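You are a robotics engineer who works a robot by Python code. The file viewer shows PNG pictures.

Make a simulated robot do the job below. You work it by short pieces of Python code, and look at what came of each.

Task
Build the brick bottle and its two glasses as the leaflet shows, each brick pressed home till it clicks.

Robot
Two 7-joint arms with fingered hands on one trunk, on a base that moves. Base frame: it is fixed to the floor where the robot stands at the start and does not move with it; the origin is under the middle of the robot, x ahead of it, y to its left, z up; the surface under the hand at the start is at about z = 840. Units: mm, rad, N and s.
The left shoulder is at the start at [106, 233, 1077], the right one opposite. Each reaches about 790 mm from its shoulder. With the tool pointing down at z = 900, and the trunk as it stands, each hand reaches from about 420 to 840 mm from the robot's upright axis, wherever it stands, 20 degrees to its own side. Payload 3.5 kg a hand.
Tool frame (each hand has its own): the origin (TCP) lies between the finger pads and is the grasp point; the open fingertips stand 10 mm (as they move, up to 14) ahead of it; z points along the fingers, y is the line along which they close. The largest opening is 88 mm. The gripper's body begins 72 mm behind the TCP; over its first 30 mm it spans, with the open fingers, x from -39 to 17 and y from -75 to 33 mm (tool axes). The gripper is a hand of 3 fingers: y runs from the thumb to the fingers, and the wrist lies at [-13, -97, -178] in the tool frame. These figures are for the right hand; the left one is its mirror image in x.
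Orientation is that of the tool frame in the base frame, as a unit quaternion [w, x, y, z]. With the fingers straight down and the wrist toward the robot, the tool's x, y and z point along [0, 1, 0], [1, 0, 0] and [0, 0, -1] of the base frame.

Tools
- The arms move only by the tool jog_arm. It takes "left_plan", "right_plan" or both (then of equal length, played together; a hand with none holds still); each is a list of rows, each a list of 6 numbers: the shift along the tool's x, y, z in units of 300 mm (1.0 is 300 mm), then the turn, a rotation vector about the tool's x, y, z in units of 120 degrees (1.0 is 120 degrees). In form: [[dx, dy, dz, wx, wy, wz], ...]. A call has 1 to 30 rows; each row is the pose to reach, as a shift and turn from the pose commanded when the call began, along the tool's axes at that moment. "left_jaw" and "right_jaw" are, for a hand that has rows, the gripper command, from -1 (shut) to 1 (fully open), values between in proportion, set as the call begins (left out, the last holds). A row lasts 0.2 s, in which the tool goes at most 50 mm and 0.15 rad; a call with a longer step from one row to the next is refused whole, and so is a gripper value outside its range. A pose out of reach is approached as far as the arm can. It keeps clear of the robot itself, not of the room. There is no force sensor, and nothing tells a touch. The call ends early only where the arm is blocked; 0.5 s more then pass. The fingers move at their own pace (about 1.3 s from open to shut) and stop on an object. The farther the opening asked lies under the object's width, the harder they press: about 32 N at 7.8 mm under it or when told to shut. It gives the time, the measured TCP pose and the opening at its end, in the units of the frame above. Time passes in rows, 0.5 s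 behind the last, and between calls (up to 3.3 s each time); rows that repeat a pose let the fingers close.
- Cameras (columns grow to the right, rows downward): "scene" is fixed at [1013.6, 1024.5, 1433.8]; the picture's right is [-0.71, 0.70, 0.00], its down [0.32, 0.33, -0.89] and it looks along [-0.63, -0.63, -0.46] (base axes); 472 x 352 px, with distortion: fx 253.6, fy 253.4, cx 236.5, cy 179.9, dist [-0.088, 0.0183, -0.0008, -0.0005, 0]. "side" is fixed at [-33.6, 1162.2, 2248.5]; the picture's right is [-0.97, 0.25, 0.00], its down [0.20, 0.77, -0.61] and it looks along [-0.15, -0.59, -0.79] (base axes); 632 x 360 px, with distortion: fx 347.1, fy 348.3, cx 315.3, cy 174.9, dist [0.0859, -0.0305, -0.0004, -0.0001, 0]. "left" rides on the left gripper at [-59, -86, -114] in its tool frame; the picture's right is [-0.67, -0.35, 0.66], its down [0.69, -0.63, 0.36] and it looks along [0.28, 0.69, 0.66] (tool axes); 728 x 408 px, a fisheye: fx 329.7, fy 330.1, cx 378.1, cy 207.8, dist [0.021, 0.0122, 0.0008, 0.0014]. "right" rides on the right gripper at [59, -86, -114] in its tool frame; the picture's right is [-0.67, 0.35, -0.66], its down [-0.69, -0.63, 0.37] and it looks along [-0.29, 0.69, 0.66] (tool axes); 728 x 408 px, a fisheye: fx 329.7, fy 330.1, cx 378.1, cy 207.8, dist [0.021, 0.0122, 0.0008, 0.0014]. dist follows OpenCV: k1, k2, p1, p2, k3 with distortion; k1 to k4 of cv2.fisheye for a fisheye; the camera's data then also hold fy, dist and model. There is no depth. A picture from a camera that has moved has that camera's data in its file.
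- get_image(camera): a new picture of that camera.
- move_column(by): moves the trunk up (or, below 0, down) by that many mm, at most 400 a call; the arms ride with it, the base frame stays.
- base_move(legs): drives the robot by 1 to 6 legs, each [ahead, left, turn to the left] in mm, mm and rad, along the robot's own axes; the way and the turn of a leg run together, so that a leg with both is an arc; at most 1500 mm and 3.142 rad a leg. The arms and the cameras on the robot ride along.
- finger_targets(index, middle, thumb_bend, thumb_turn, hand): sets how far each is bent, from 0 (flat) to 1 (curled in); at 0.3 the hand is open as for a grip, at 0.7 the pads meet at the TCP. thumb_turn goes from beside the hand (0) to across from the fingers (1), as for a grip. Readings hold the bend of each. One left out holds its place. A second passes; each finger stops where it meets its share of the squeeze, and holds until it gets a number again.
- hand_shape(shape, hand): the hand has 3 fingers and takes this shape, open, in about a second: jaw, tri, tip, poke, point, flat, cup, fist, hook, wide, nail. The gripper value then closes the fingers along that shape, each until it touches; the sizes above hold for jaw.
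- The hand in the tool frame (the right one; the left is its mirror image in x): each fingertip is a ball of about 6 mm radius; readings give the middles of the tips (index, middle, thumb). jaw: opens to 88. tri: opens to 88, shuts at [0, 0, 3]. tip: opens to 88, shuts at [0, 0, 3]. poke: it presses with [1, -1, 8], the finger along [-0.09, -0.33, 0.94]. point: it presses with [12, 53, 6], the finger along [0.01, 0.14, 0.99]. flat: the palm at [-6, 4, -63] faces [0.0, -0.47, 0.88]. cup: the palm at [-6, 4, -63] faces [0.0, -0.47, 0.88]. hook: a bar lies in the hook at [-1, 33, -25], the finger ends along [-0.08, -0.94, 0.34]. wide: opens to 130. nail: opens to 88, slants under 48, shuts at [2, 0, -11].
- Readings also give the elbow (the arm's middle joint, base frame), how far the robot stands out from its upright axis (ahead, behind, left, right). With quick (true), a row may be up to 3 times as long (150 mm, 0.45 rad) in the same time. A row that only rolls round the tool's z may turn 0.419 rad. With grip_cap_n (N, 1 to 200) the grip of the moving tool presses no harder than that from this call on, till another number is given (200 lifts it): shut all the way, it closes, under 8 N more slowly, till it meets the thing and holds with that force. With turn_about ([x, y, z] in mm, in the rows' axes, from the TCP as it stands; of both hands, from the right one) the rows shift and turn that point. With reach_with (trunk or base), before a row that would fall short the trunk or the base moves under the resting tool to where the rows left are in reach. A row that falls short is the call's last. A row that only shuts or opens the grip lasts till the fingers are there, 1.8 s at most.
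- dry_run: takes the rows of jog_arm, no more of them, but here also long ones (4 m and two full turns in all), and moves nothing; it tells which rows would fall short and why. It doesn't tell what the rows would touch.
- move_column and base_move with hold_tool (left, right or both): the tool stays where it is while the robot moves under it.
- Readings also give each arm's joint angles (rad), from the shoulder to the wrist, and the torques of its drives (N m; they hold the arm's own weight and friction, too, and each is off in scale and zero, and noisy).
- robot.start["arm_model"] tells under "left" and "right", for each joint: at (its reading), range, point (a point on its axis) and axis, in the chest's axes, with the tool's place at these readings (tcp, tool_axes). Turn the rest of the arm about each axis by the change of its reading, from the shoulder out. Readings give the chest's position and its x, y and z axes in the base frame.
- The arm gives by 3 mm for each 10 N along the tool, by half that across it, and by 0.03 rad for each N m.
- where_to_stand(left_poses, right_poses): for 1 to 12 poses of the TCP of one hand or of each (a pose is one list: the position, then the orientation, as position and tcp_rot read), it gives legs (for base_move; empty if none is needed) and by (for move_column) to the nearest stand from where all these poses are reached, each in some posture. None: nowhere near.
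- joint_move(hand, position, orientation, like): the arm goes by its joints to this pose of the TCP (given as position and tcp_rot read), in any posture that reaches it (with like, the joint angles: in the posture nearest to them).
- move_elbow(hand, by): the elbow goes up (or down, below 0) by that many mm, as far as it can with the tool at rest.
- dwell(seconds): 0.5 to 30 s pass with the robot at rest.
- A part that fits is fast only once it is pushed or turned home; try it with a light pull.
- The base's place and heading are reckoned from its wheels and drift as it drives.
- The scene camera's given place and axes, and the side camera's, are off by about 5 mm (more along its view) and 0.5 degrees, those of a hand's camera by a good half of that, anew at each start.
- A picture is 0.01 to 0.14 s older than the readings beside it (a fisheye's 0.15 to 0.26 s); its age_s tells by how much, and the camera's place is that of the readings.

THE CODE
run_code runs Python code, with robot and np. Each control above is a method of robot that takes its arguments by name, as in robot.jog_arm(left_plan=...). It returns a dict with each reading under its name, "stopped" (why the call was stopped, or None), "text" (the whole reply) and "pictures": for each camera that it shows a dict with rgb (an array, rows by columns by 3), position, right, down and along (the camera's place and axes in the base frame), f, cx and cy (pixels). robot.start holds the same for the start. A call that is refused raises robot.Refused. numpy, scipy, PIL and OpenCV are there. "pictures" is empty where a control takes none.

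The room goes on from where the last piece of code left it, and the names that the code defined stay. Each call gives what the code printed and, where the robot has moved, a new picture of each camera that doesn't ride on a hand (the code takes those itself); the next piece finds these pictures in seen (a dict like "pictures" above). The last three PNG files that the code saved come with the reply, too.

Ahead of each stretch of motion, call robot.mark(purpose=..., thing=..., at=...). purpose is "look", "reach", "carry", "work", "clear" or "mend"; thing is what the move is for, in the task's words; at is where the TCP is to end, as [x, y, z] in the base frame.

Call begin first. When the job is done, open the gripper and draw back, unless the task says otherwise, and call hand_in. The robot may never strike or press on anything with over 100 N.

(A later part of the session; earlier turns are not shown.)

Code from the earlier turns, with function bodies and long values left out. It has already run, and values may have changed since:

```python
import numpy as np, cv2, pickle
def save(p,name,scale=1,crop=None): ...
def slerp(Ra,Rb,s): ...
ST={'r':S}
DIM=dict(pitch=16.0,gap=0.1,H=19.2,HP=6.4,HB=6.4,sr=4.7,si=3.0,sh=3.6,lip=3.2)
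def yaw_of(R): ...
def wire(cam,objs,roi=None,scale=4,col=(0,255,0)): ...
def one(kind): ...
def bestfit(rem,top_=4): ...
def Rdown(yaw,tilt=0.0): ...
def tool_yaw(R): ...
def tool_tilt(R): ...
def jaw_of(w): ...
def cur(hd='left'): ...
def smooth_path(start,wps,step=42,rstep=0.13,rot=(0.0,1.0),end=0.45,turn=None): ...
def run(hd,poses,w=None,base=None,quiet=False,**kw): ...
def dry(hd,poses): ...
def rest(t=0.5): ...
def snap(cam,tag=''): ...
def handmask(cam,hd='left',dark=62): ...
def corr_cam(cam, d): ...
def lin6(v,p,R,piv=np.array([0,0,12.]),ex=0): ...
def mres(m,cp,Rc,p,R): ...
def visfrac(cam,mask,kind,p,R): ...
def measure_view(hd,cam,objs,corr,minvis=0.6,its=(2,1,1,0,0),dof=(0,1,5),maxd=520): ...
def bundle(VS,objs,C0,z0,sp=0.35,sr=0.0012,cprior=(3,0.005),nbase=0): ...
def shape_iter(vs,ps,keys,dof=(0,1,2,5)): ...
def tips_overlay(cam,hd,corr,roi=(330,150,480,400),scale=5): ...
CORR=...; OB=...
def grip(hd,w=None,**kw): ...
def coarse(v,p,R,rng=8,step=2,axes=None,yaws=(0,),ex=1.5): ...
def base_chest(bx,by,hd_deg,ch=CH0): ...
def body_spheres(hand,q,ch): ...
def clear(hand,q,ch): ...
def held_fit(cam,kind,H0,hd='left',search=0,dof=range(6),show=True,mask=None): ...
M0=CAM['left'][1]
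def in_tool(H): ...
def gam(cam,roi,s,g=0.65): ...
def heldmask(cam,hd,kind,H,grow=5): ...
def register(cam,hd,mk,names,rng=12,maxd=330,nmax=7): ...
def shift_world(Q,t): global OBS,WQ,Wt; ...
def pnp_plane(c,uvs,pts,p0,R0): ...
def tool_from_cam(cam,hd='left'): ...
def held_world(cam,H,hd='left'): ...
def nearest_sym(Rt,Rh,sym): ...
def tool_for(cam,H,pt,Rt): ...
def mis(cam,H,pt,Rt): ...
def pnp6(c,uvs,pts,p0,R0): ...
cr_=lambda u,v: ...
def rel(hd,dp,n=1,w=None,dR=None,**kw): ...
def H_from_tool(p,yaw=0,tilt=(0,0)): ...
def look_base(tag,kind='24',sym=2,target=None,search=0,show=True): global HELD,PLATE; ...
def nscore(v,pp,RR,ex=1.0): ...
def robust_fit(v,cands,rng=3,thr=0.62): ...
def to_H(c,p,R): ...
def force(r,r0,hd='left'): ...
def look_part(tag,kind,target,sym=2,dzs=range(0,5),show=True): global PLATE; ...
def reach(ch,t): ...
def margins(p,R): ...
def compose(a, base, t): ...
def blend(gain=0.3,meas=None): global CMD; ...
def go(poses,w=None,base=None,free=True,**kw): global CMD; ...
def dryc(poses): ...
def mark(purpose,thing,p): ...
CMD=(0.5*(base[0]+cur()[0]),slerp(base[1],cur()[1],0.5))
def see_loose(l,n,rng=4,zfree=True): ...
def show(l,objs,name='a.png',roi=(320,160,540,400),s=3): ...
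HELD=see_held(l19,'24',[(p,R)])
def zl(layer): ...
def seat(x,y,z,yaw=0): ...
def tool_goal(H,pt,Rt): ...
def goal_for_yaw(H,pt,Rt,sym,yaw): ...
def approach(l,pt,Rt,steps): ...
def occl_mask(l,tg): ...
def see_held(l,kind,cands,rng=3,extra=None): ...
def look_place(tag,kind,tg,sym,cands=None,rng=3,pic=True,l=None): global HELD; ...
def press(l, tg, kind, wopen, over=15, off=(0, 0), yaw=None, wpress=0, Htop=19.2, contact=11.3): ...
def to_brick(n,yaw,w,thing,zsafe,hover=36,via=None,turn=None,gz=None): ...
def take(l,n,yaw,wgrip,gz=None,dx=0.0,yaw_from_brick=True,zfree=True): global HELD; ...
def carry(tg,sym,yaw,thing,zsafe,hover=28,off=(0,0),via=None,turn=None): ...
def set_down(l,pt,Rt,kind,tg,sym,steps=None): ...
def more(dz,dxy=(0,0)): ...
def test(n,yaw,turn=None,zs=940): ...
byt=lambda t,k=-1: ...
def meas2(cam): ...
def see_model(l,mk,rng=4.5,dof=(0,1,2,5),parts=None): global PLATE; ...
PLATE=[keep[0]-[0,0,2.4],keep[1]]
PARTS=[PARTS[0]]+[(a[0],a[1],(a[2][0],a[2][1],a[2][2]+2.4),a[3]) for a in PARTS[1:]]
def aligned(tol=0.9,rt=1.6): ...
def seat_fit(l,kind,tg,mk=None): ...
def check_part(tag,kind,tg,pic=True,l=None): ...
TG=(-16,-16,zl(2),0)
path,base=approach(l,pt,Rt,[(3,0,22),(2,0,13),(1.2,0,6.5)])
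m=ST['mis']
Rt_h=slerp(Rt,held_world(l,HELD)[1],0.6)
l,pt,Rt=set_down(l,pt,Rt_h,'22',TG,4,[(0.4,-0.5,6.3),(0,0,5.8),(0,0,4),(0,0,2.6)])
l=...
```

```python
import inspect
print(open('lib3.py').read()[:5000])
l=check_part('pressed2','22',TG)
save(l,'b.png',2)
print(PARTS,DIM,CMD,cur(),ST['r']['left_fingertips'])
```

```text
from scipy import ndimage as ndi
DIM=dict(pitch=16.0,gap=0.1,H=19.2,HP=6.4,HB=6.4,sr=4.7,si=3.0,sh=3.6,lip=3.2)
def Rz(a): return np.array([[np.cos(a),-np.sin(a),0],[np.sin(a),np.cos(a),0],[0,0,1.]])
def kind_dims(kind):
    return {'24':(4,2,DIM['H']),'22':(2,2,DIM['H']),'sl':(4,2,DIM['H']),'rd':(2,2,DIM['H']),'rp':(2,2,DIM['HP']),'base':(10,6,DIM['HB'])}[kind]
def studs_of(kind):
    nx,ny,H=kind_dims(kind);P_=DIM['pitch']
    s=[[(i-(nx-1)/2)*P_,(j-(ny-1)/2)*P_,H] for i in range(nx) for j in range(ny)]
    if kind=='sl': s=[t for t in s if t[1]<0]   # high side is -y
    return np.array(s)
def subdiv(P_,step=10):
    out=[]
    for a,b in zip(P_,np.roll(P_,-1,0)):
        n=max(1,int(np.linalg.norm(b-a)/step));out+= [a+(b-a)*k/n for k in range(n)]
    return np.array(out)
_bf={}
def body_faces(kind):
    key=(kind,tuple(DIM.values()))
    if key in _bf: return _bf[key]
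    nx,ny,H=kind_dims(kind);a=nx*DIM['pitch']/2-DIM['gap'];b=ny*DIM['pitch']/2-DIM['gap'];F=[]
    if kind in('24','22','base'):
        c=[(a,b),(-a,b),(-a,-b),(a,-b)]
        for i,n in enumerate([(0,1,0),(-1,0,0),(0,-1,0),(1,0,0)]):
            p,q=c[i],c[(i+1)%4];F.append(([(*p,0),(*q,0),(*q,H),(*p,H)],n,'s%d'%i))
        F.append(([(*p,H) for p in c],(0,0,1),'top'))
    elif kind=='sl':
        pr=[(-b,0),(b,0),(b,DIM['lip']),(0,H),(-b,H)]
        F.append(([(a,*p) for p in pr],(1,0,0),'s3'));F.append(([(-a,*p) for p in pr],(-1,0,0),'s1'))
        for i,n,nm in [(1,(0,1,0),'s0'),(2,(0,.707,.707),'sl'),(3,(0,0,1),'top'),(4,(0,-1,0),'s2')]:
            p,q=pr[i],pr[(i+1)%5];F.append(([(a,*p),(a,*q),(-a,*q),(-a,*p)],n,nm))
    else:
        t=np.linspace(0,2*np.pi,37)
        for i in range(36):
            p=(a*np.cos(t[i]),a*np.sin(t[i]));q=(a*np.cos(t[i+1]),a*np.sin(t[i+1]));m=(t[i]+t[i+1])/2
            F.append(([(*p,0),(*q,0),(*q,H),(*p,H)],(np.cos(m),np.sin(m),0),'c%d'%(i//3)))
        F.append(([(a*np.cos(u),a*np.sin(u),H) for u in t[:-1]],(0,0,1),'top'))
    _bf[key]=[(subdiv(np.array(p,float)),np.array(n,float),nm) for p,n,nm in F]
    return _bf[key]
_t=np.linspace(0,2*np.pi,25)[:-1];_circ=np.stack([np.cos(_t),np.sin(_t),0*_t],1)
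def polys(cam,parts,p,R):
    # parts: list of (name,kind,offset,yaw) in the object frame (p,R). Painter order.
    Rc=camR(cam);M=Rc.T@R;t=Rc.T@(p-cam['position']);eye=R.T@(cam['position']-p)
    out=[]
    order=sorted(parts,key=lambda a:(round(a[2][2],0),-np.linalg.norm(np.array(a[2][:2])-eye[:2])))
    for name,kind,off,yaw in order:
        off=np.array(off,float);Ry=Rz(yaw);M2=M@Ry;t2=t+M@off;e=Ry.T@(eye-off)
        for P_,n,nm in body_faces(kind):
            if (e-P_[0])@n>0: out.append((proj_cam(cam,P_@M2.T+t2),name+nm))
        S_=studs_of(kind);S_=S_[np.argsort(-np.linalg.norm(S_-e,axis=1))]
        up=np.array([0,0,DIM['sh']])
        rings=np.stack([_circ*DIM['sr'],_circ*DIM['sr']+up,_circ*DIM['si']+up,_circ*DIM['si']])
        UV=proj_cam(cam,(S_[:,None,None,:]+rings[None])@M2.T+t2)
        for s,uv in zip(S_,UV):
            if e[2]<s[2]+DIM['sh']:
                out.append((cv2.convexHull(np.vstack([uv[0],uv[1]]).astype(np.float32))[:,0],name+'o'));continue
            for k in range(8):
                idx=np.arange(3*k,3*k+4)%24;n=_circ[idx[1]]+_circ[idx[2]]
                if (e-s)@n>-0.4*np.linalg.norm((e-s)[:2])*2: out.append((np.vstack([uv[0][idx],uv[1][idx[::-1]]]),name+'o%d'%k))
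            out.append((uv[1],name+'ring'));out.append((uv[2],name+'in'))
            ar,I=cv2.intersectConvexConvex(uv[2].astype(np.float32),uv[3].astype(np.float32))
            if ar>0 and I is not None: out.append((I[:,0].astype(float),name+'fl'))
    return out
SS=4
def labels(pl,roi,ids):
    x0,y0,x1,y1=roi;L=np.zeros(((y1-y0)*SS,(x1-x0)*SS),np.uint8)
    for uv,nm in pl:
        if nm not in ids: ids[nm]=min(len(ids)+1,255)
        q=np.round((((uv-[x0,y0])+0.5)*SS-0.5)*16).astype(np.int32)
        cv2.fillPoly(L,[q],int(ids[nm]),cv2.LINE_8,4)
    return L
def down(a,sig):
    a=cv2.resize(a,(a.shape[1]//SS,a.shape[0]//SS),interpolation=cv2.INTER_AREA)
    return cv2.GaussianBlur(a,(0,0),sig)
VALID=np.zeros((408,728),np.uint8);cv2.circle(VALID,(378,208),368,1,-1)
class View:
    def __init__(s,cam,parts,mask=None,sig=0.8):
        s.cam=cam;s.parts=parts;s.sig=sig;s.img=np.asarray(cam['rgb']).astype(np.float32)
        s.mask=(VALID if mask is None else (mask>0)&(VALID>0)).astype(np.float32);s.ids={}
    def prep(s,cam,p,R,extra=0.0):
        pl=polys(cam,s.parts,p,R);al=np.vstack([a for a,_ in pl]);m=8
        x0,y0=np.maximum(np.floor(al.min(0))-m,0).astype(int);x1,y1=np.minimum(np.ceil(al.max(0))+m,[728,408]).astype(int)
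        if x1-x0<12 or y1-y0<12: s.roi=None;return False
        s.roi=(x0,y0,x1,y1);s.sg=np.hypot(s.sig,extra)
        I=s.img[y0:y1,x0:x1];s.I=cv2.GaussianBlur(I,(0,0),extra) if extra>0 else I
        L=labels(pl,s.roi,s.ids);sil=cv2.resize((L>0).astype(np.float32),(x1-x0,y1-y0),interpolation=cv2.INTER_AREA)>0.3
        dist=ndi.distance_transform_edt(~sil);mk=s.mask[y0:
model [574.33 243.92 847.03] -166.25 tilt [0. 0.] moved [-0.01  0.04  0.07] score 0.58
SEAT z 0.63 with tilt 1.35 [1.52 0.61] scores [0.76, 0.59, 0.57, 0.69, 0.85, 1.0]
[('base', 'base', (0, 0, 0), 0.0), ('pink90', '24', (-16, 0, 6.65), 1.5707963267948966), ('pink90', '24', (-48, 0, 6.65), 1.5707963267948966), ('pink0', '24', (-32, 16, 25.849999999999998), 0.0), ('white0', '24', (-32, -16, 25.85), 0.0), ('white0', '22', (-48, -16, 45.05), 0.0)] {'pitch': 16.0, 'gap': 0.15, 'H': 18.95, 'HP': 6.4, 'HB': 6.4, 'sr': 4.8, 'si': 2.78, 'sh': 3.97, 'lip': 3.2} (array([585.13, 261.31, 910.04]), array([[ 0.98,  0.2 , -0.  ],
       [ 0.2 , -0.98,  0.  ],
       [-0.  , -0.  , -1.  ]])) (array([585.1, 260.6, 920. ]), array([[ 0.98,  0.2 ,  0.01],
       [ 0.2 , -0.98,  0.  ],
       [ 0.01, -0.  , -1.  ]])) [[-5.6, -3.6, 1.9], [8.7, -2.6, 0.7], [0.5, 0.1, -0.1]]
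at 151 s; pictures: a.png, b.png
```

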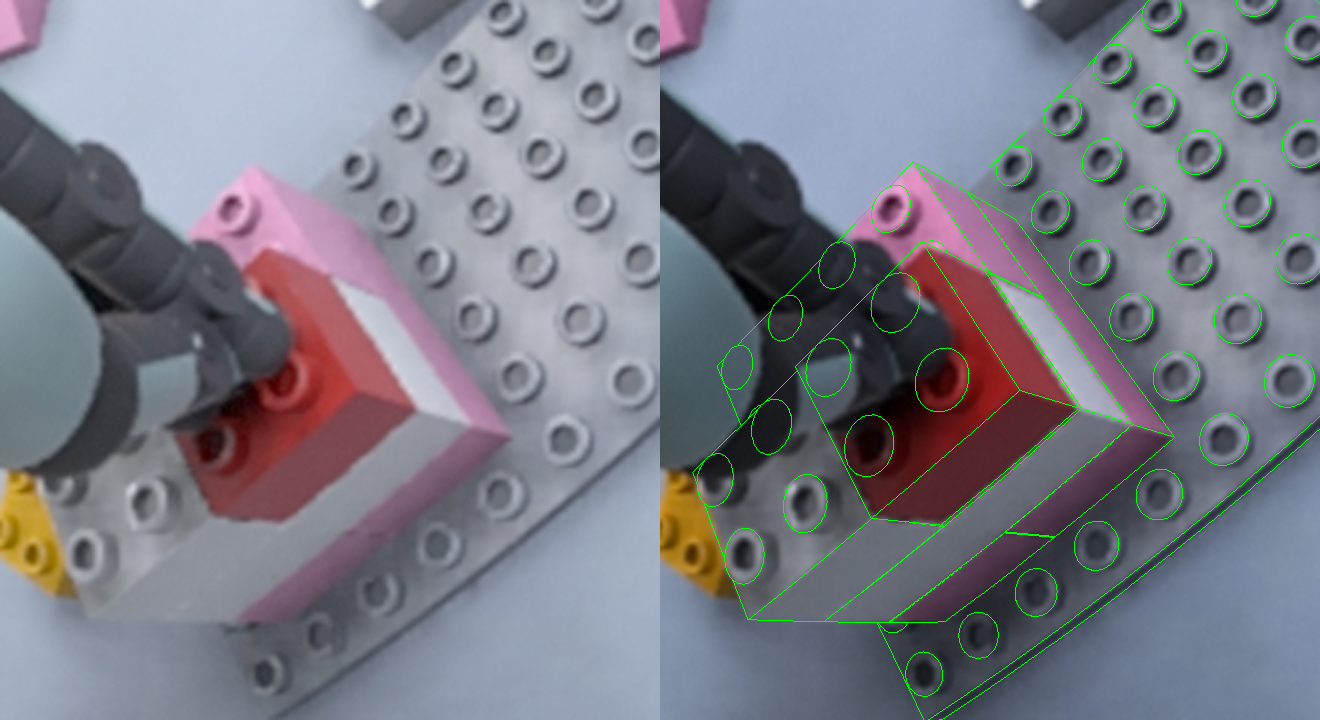

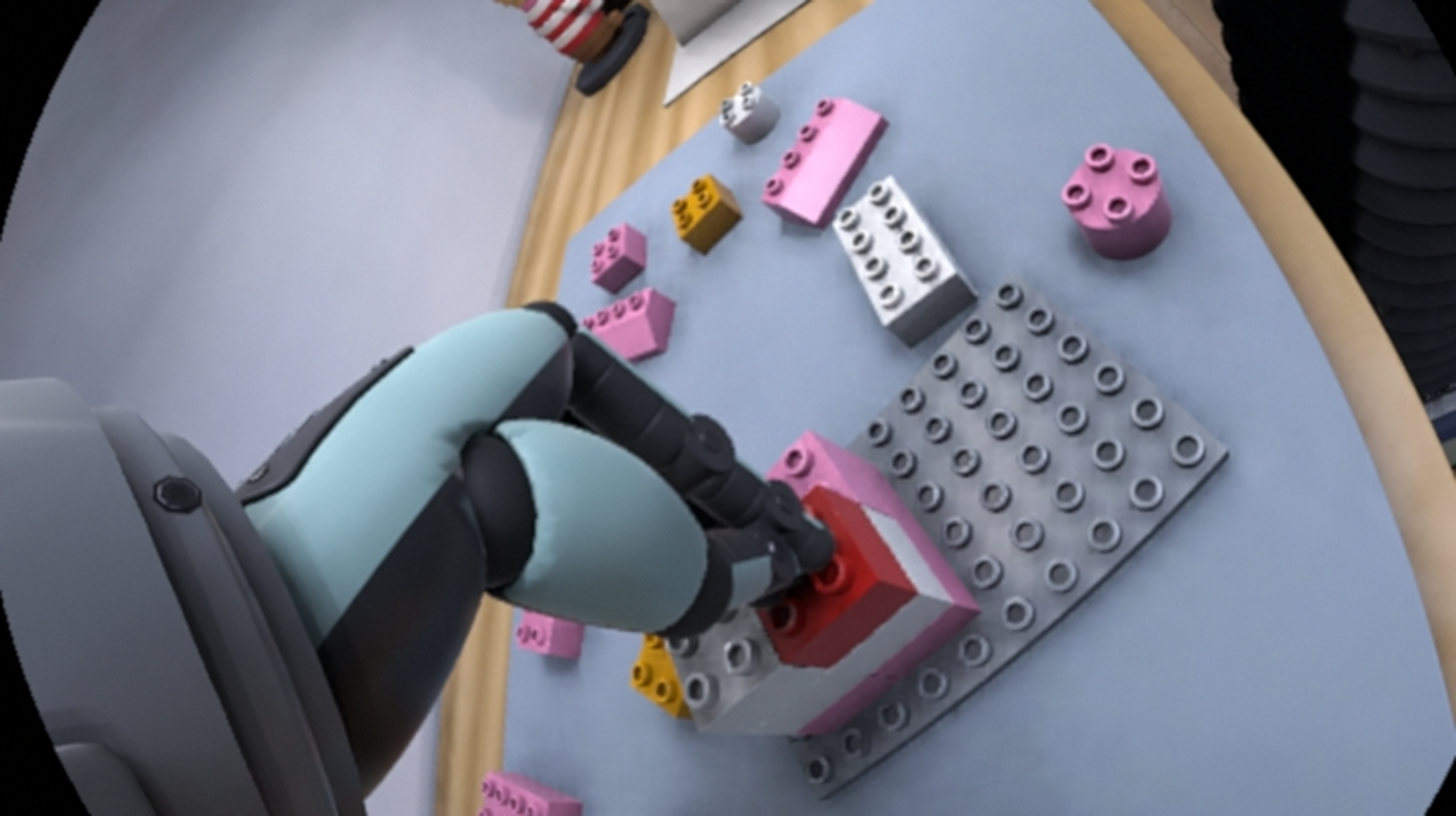

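```python
save(gam(l,(340,270,480,380),9,0.65),'a.png')
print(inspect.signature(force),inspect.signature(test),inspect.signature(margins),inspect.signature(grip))
for n in OB: print(n,OB[n][0][0][1],OB[n][1],round(yaw_of(OB[n][2]),1))
```

```text
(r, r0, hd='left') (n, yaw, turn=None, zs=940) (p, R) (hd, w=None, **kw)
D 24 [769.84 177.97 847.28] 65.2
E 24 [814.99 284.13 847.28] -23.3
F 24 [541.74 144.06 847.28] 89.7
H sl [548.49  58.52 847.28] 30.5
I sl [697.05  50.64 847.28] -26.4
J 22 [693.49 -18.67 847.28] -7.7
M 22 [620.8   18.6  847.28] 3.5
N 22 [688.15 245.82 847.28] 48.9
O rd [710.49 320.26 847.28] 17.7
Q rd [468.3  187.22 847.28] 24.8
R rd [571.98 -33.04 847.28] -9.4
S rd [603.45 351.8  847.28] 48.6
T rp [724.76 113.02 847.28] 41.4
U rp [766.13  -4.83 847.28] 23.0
at 151 s; pictures: a.png
```

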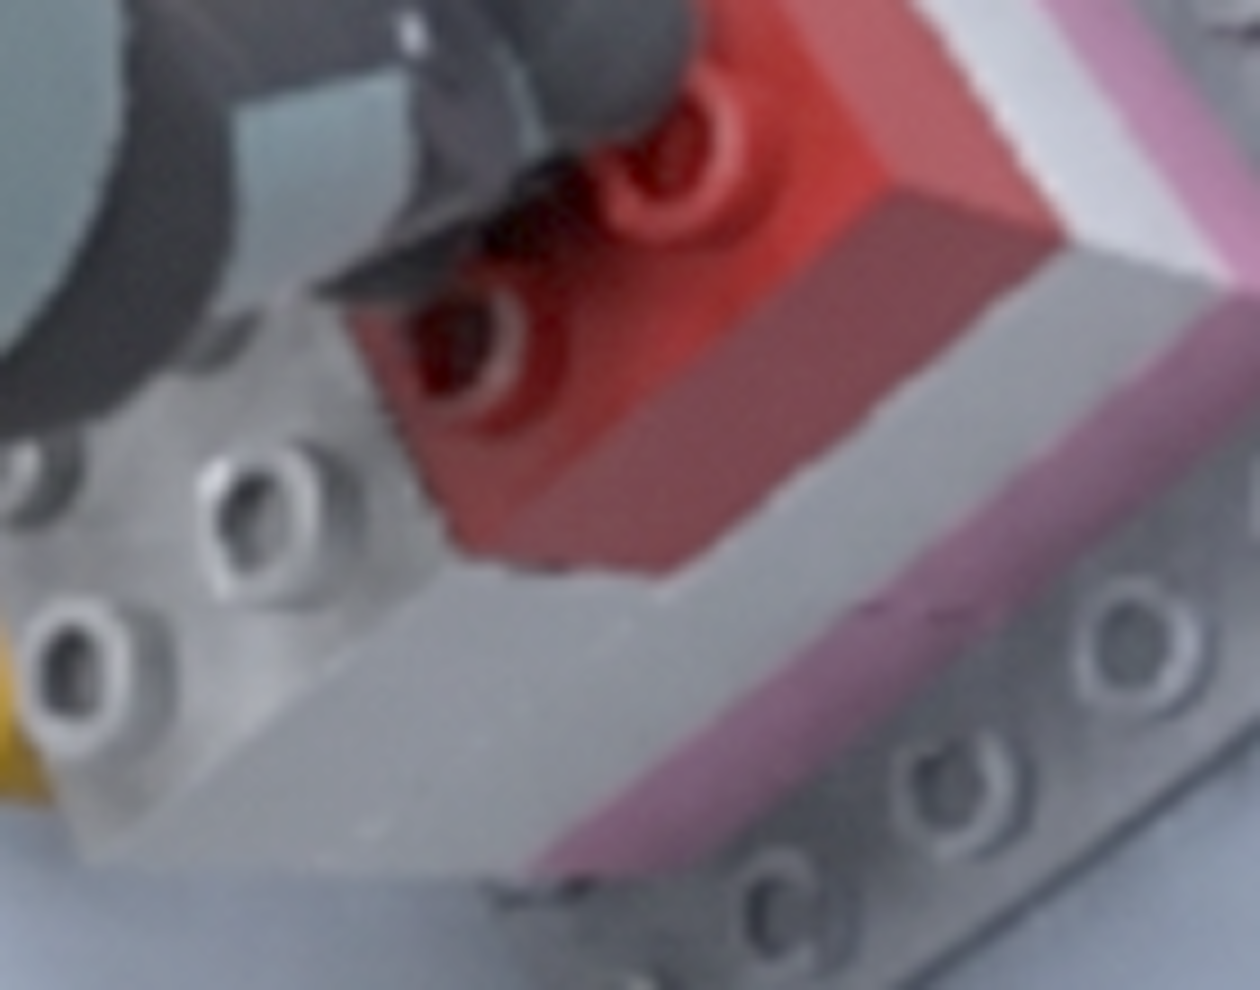

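```python
PARTS.append(('red0','22',(-16,-16,zl(2)),0.0))
l=to_brick('E',-23.3,78,'pink 2x4 brick',950)
if l is not None:
    p,R=see_loose(l,'E');c=corr_cam(l,CORR['left']);save(l,'b.png',2);save(wire(c,[(OB['E'][0],p,R)]),'a.png')
```

```text
10 every row is in reach
t154.3 stop=None pos[815.  286.4 901. ] err[0.01 2.27 0.72] yaw-23.10 tilt[-0.06  0.1 ] open79.0 J[ 0.9   0.68 -0.07  0.85  1.18 -1.3   0.03] el[439.9, 347.3, 1064.4]
E seen at [813.96 283.32 846.8 ] -23.9 diff [-1.03 -0.81 -0.48] score 0.48
at 155 s; pictures: scene, side, b.png, a.png
```

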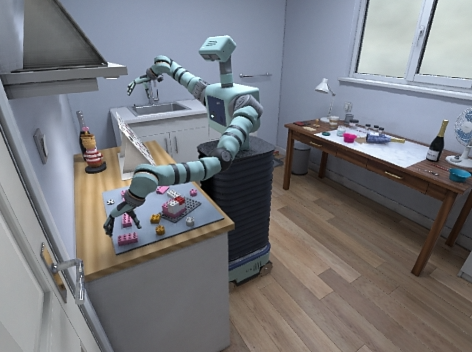

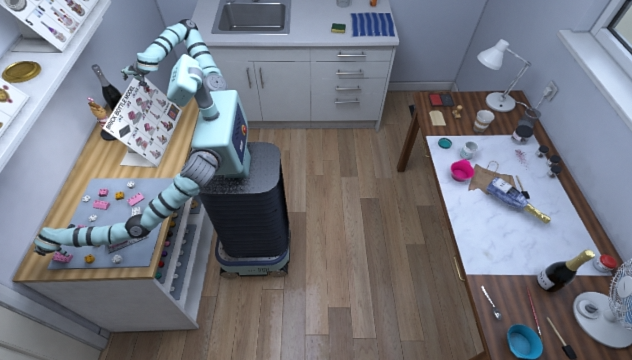

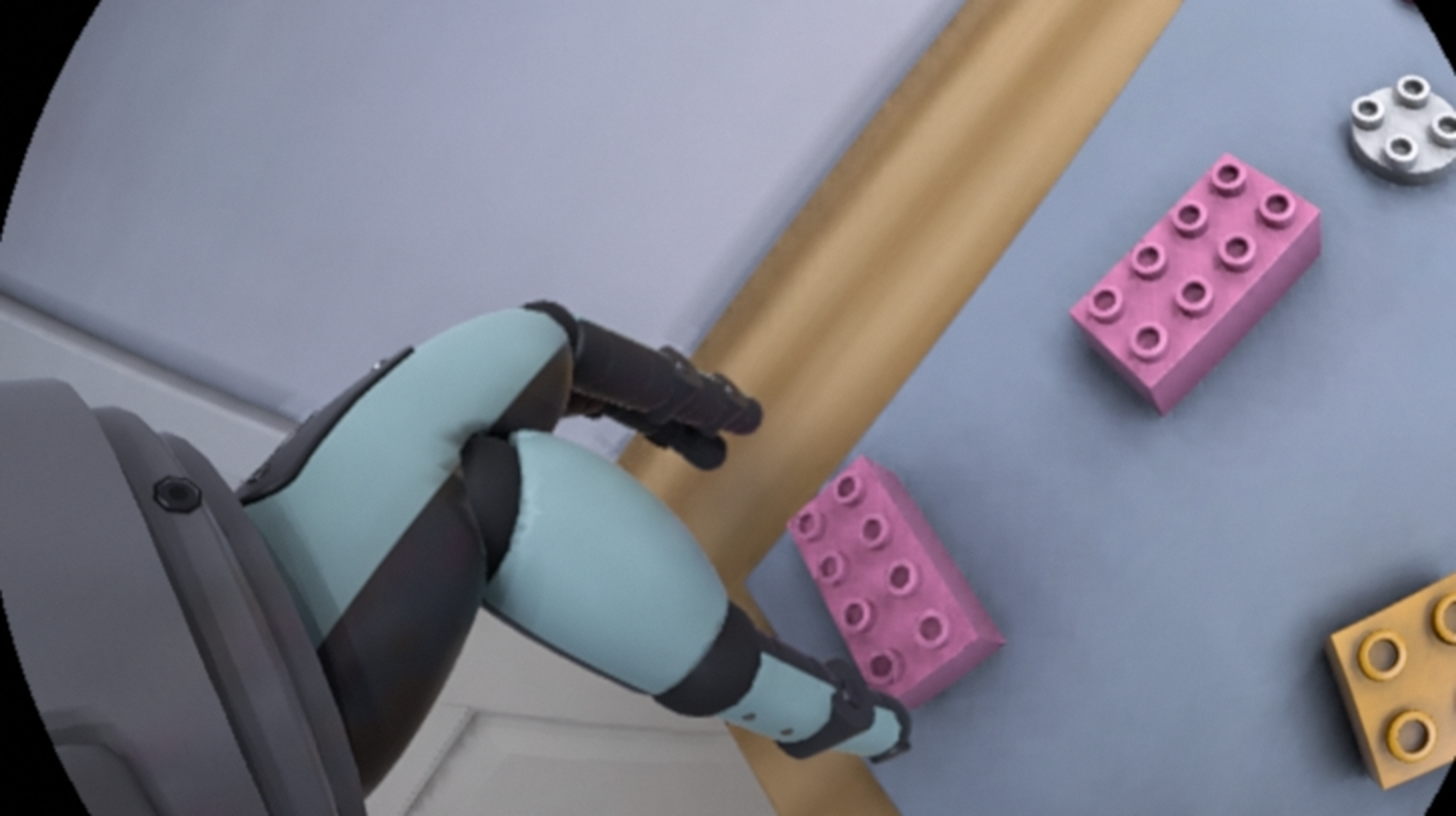

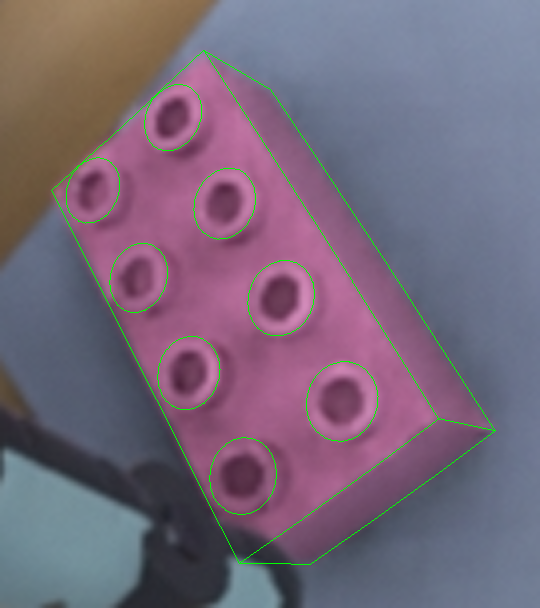

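```python
l=take(l,'E',-23.3,57)
TG=(-32,16,zl(2),0)
a=in_tool(HELD)
if np.abs(a[1]).max()<5 and abs(a[0][0])<5:
    if carry(TG,2,14,'pink 2x4 brick',950,hover=29,off=(0,3)):
        l,pt,Rt=look_place('hov','24',TG,2)
```

```text
E seen at [813.96 283.32 846.8 ] -23.9 diff [-1.03 -0.81 -0.48] score 0.48
t155.8 stop=None pos[812.9 280.1 862.3] err[-1.27 -1.71 -1.5 ] yaw-23.99 tilt[0.1  0.06] open79.0 J[ 0.88  0.64 -0.08  0.78  1.16 -1.2  -0.07] el[438.5, 338.5, 1050.3]
t 157.1 open 59.6 tips [[-4.4, 35.5, 4.8], [9.3, 35.8, 3.5], [-0.5, -33.2, 2.7]] bend [0.42, 0.43, 0.47, 0.99] pos [813.0, 280.1, 862.6] None
held [ 1.96  0.76 15.48] tilt [-1.15  0.04] yaw 88.9 score 0.61 open 59.3
8 every row is in reach goal [609.54 231.3  936.6 ] 12.7 [ 0.3  -1.12]
t160.0 stop=None pos[608.5 231.6 935.1] err[-1.04  0.3  -1.5 ] yaw12.59 tilt[ 0.11 -0.97] open59.7 J[ 0.39  0.59 -0.08  2.11  1.06 -2.26  1.6 ] el[330.4, 383.5, 955.1]
model [576.23 243.16 847.34] -166.44 tilt [0. 0.] moved [ 1.9  -0.76  0.32] score 0.68
held [ 1.61  0.   15.39] tilt [1.21 0.16] yaw 89.2 score 0.62 open 59.7
MIS (plate axes) [ 2.45  2.16 29.  ] rot [ 2.12 -0.3  -0.02]
at 160 s; pictures: scene, side, b.png, a.png
```

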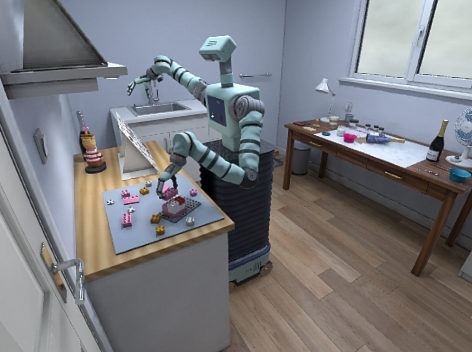

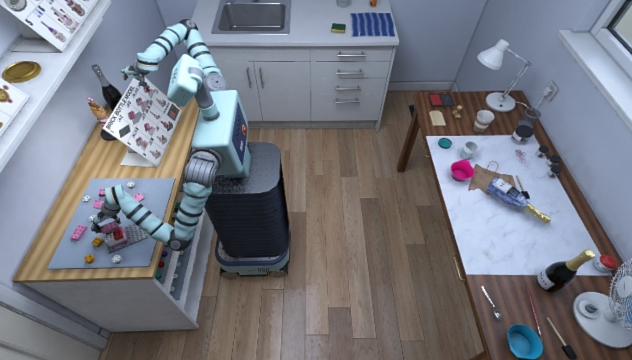

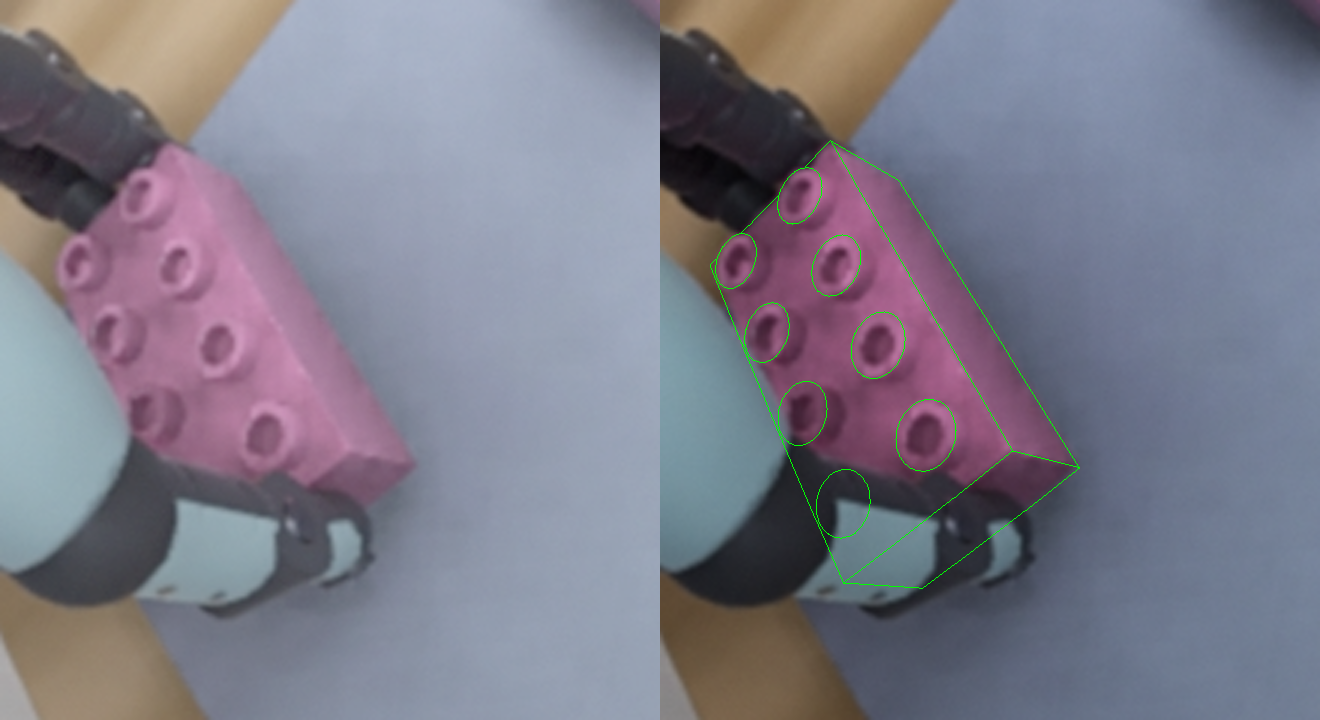

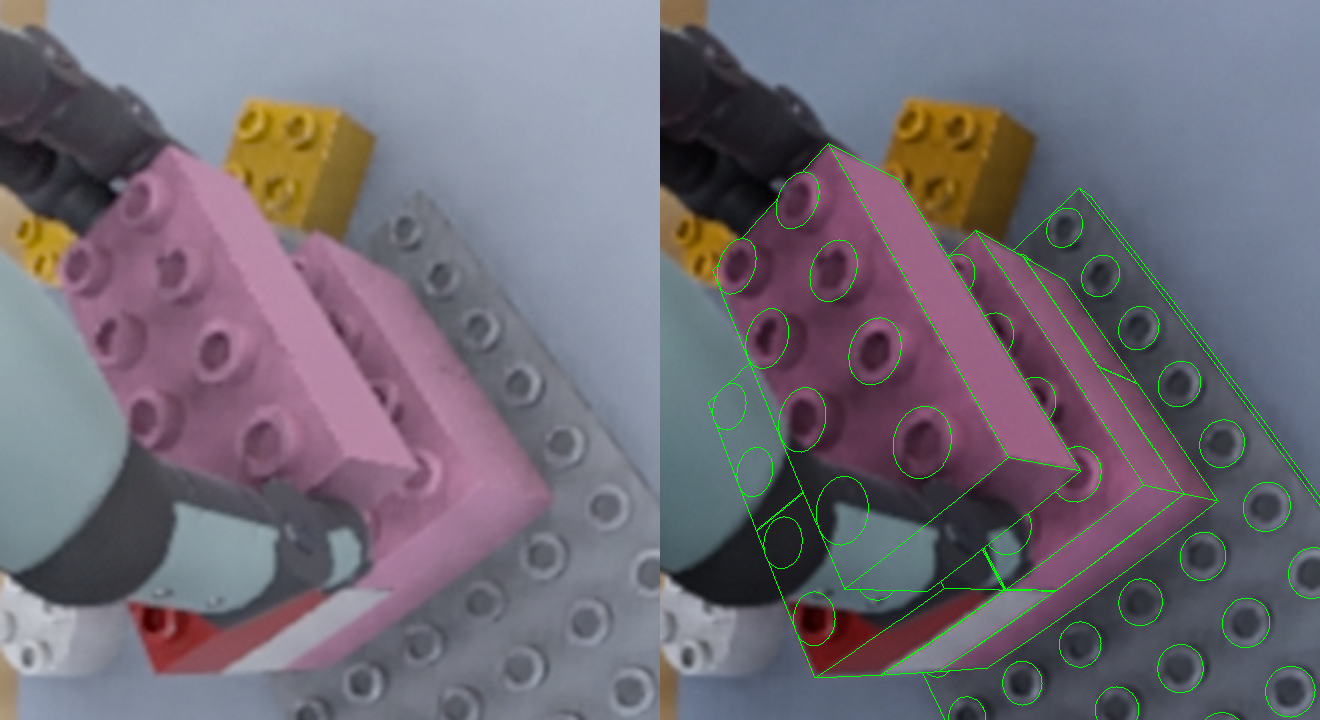

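```python
path,base=approach(l,pt,Rt,[(0,3,22),(0,2.8,14),(0,2,9),(0,1.2,6.5)]);go(path,base=base);rest()
l,pt,Rt=look_place('near','24',TG,2)
```

```text
t161.7 stop=None pos[611.  230.7 913.7] err[-0.75 -1.34 -0.54] yaw12.66 tilt[-0.11  0.97] open58.3 J[ 0.36  0.6  -0.13  2.08  0.96 -2.17  1.56] el[319.0, 387.3, 956.7]
model [577.   243.73 845.65] -166.36 tilt [0. 0.] moved [ 0.77  0.56 -1.69] score 0.66
held [ 2.33  1.37 16.48] tilt [ 1.16 -0.17] yaw 89.5 score 0.64 open 60.1
MIS (plate axes) [-0.96  1.03  5.79] rot [ 0.2   0.38 -0.26]
at 162 s; pictures: scene, side, a.png
```

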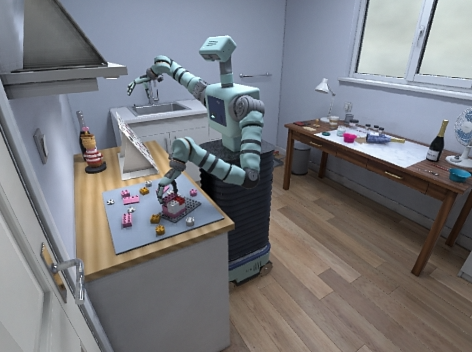

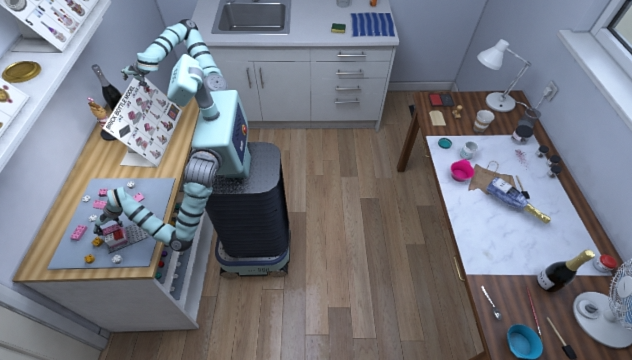

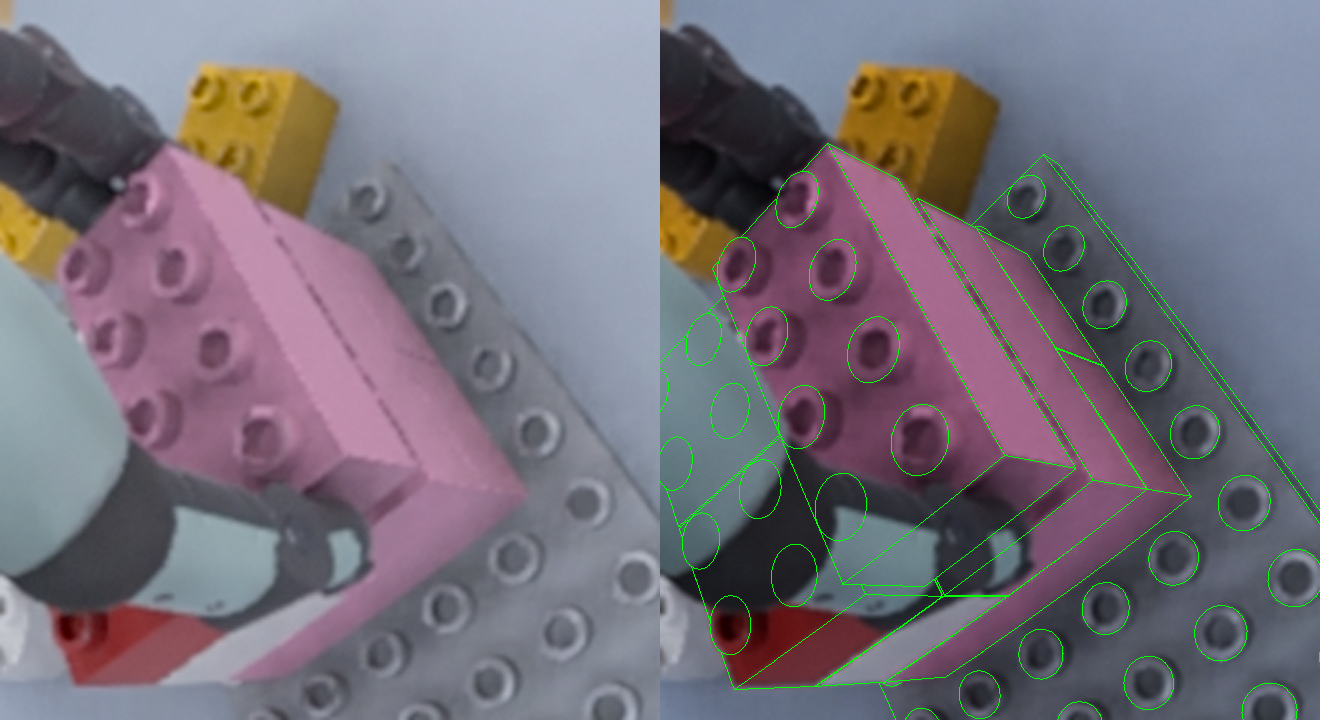

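```python
HELD=(HELD[0]+M0.T@np.array([-0.3,-0.6,-0.55]),HELD[1]);print(in_tool(HELD))
l,pt,Rt=set_down(l,pt,Rt,'24',TG,2,[(0,0.3,5.6),(0,0,4.5),(0,0,3.2),(0,0,1.5)])
if aligned():
    mark('work','pink 2x4 brick',CMD[0]);press(l,TG,'24',74,over=18,wpress=20);l=check_part('pressed','24',TG)
```

```text
(array([ 2.02,  0.77, 15.93]), array([ 1.16, -0.17]), 89.47480647562062)
t163.5 stop=None pos[609.9 233.  910.3] err[-1.8  -0.27  2.21] yaw12.75 tilt[-0.39  1.34] open60.0 J[ 0.36  0.6  -0.13  2.07  0.96 -2.17  1.56] el[322.6, 386.7, 954.8]
F [2.03 0.17 0.44]
model [576.98 244.42 846.93] -166.46 tilt [0. 0.] moved [-0.02  0.7   1.28] score 0.65
held [ 2.31  1.36 16.22] tilt [ 0.81 -0.27] yaw 89.5 score 0.64 open 61.2
MIS (plate axes) [-0.88 -0.71  2.81] rot [-0.54  0.17 -0.28]
t165.3 stop=None pos[611.5 234.2 931. ] err[-1.45 -0.87 -1.48] yaw12.82 tilt[ 0.11 -0.23] open74.7 J[ 0.38  0.59 -0.08  2.1   1.03 -2.23  1.58] el[325.0, 384.0, 959.4]
t168.6 stop=None pos[610.7 233.7 921.8] err[-2.25 -1.37 14.32] yaw12.75 tilt[ 0.82 -0.07] open22.4 J[ 0.36  0.6  -0.11  2.08  0.96 -2.15  1.54] el[323.1, 387.1, 955.5]
F [ 0.26  1.76 32.81] tips [[-4.9, 14.7, 3.4], [10.6, 14.8, 2.1], [1.1, -15.4, 0.9]]
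model [577.29 245.84 846.99] -166.19 tilt [0. 0.] moved [0.3  1.42 0.06] score 0.66
SEAT z 0.03 with tilt -0.23 [ 0.42 -0.3 ] scores [0.77, 0.71, 0.78, 0.89, 0.96, 1.0]
at 169 s; pictures: scene, side, a.png
```

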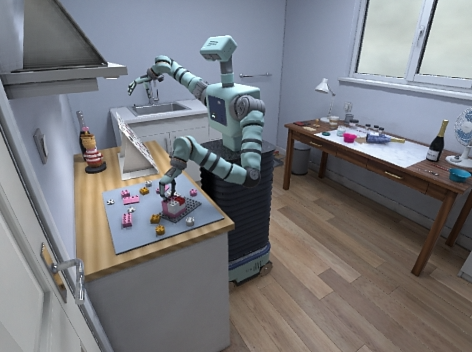

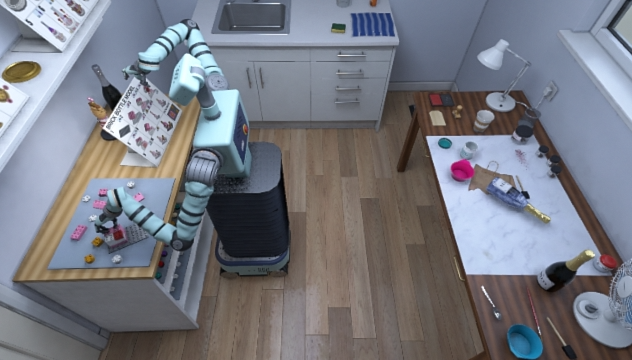

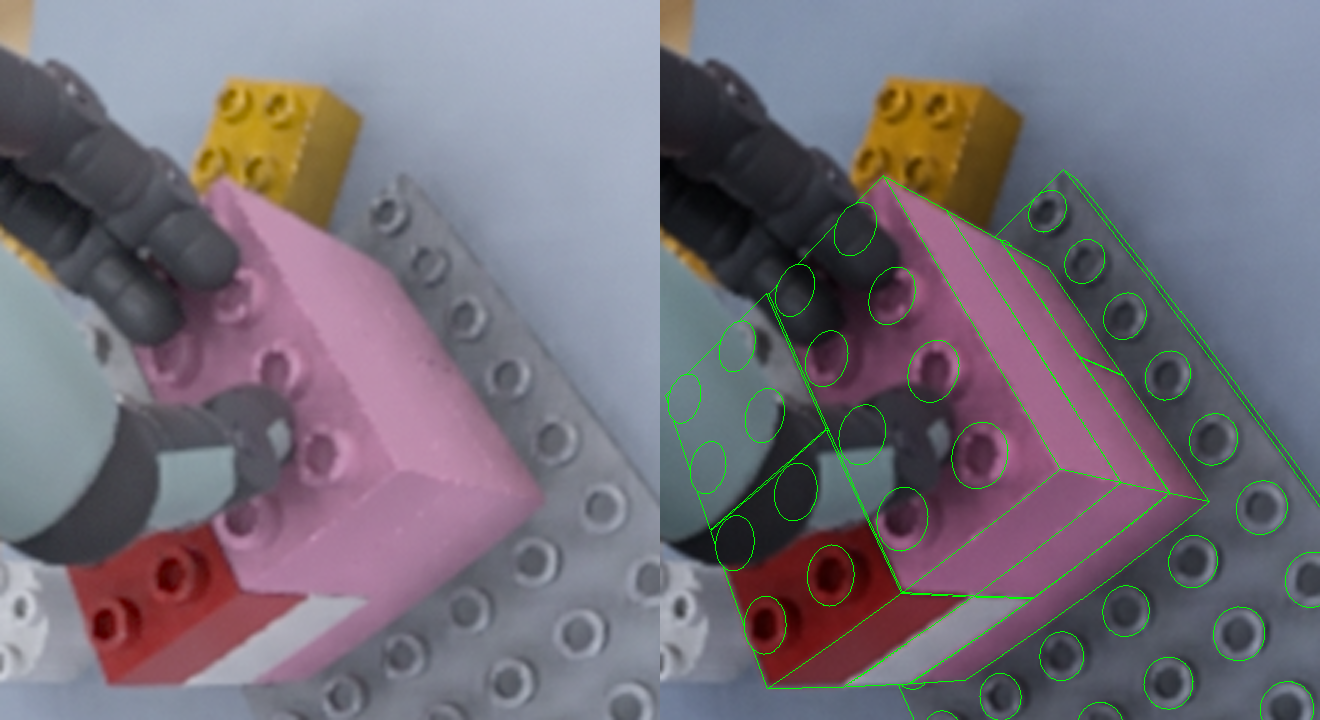

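```python
PARTS.append(('pink0','24',(-32,16,zl(2)),0.0))
print(margins(*PLATE))
l=to_brick('F',0,46,'white 2x4 brick',945)
if l is not None:
    p,R=see_loose(l,'F');c=corr_cam(l,CORR['left']);save(l,'b.png',2);save(wire(c,[(OB['F'][0],p,R)]),'a.png')
```

```text
{'F': 7.4, 'N': 5.4, 'Q': 23.9, 'S': 32.7}
5 every row is in reach
t171.5 stop=None pos[541.5 144.3 899.3] err[-0.24  0.24 -0.98] yaw-0.24 tilt[0.08 0.08] open45.0 J[ 0.33  0.53 -0.36  2.26  0.93 -2.22  1.63] el[306.8, 370.2, 937.3]
F seen at [541.77 143.01 847.91] 89.6 diff [ 0.03 -1.05  0.63] score 0.49
at 172 s; pictures: scene, side, b.png, a.png
```

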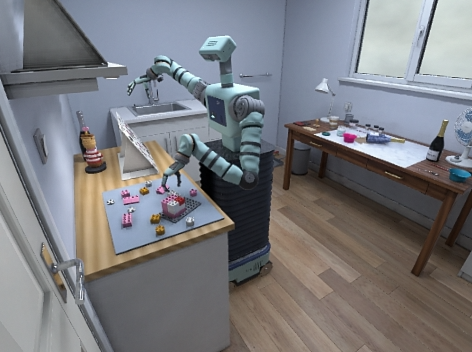

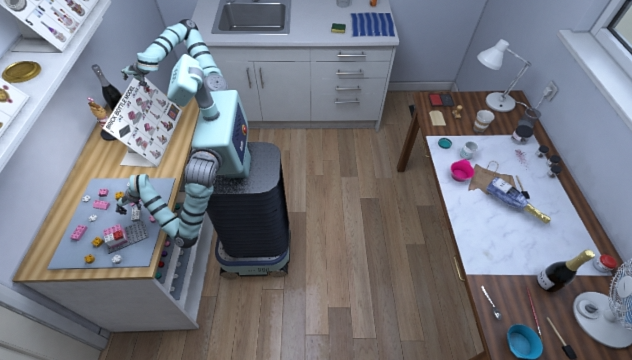

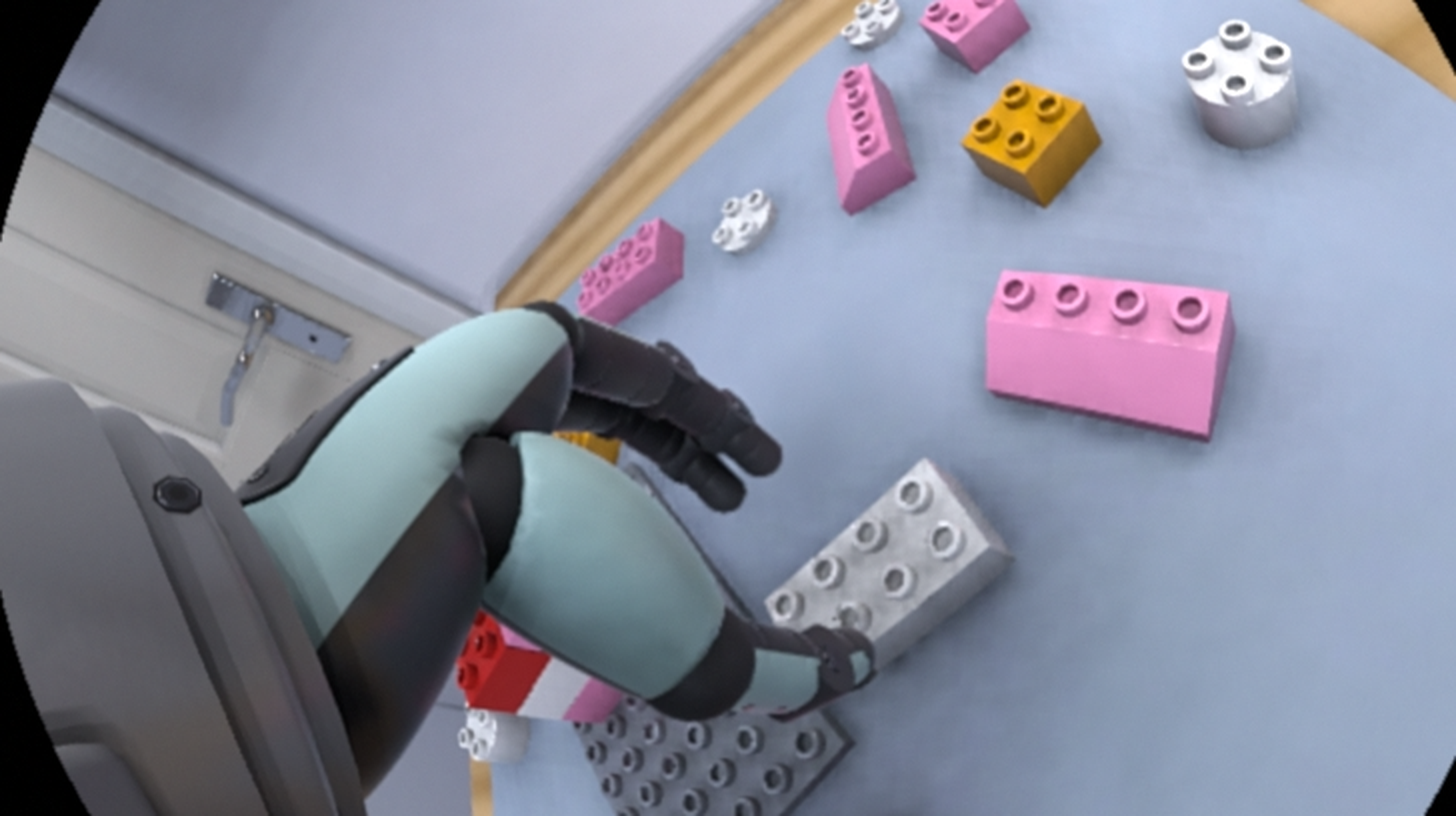

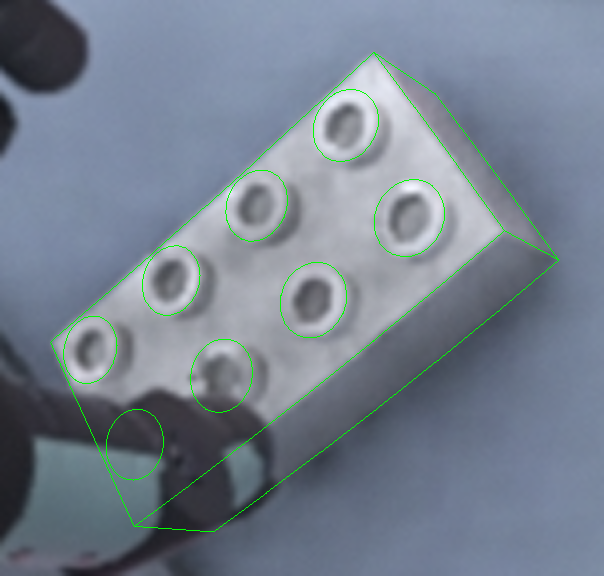

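```python
l=take(l,'F',0,26)
TG=(-32,-16,zl(3),0)
a=in_tool(HELD)
if np.abs(a[1]).max()<5 and abs(a[0][0])<5:
    if carry(TG,2,-76,'white 2x4 brick',958,hover=12):
        l,pt,Rt=look_place('hov','24',TG,2)
```

```text
F seen at [541.77 143.01 847.91] 89.6 diff [ 0.03 -1.05  0.63] score 0.49
t172.9 stop=None pos[540.9 141.4 864.3] err[-1.66 -0.3  -0.61] yaw-0.16 tilt[-0.24 -0.08] open45.0 J[ 0.29  0.55 -0.43  2.19  0.8  -2.04  1.58] el[297.9, 376.7, 939.0]
t 174.2 open 27.4 tips [[-5.3, 18.7, 3.3], [8.6, 20.1, 2.4], [0.1, -19.4, 2.0]] bend [0.59, 0.58, 0.57, 1.0] pos [540.9, 141.3, 864.3] None
held [ 1.57  0.15 18.07] tilt [-0.59 -0.24] yaw -0.3 score 0.62 open 27.8
13 every row is in reach goal [603.18 268.77 941.33] -76.5 [-0.63  0.1 ]
t178.5 stop=None pos[604.2 271.3 941.3] err[ 1.02  2.53 -0.03] yaw-76.22 tilt[-0.48  0.17] open27.9 J[ 0.41  0.85  0.11  1.69  2.04 -1.97 -0.17] el[338.6, 445.3, 1015.5]
model [575.44 243.79 847.08] -165.96 tilt [0. 0.] moved [-1.85 -2.05  0.09] score 0.58
held [ 1.31 -0.58 17.7 ] tilt [-0.65  0.85] yaw 1.0 score 0.42 open 27.3
MIS (plate axes) [-4.82 -2.29 13.22] rot [-1.08  0.15 -1.12]
at 179 s; pictures: scene, side, b.png, a.png
```

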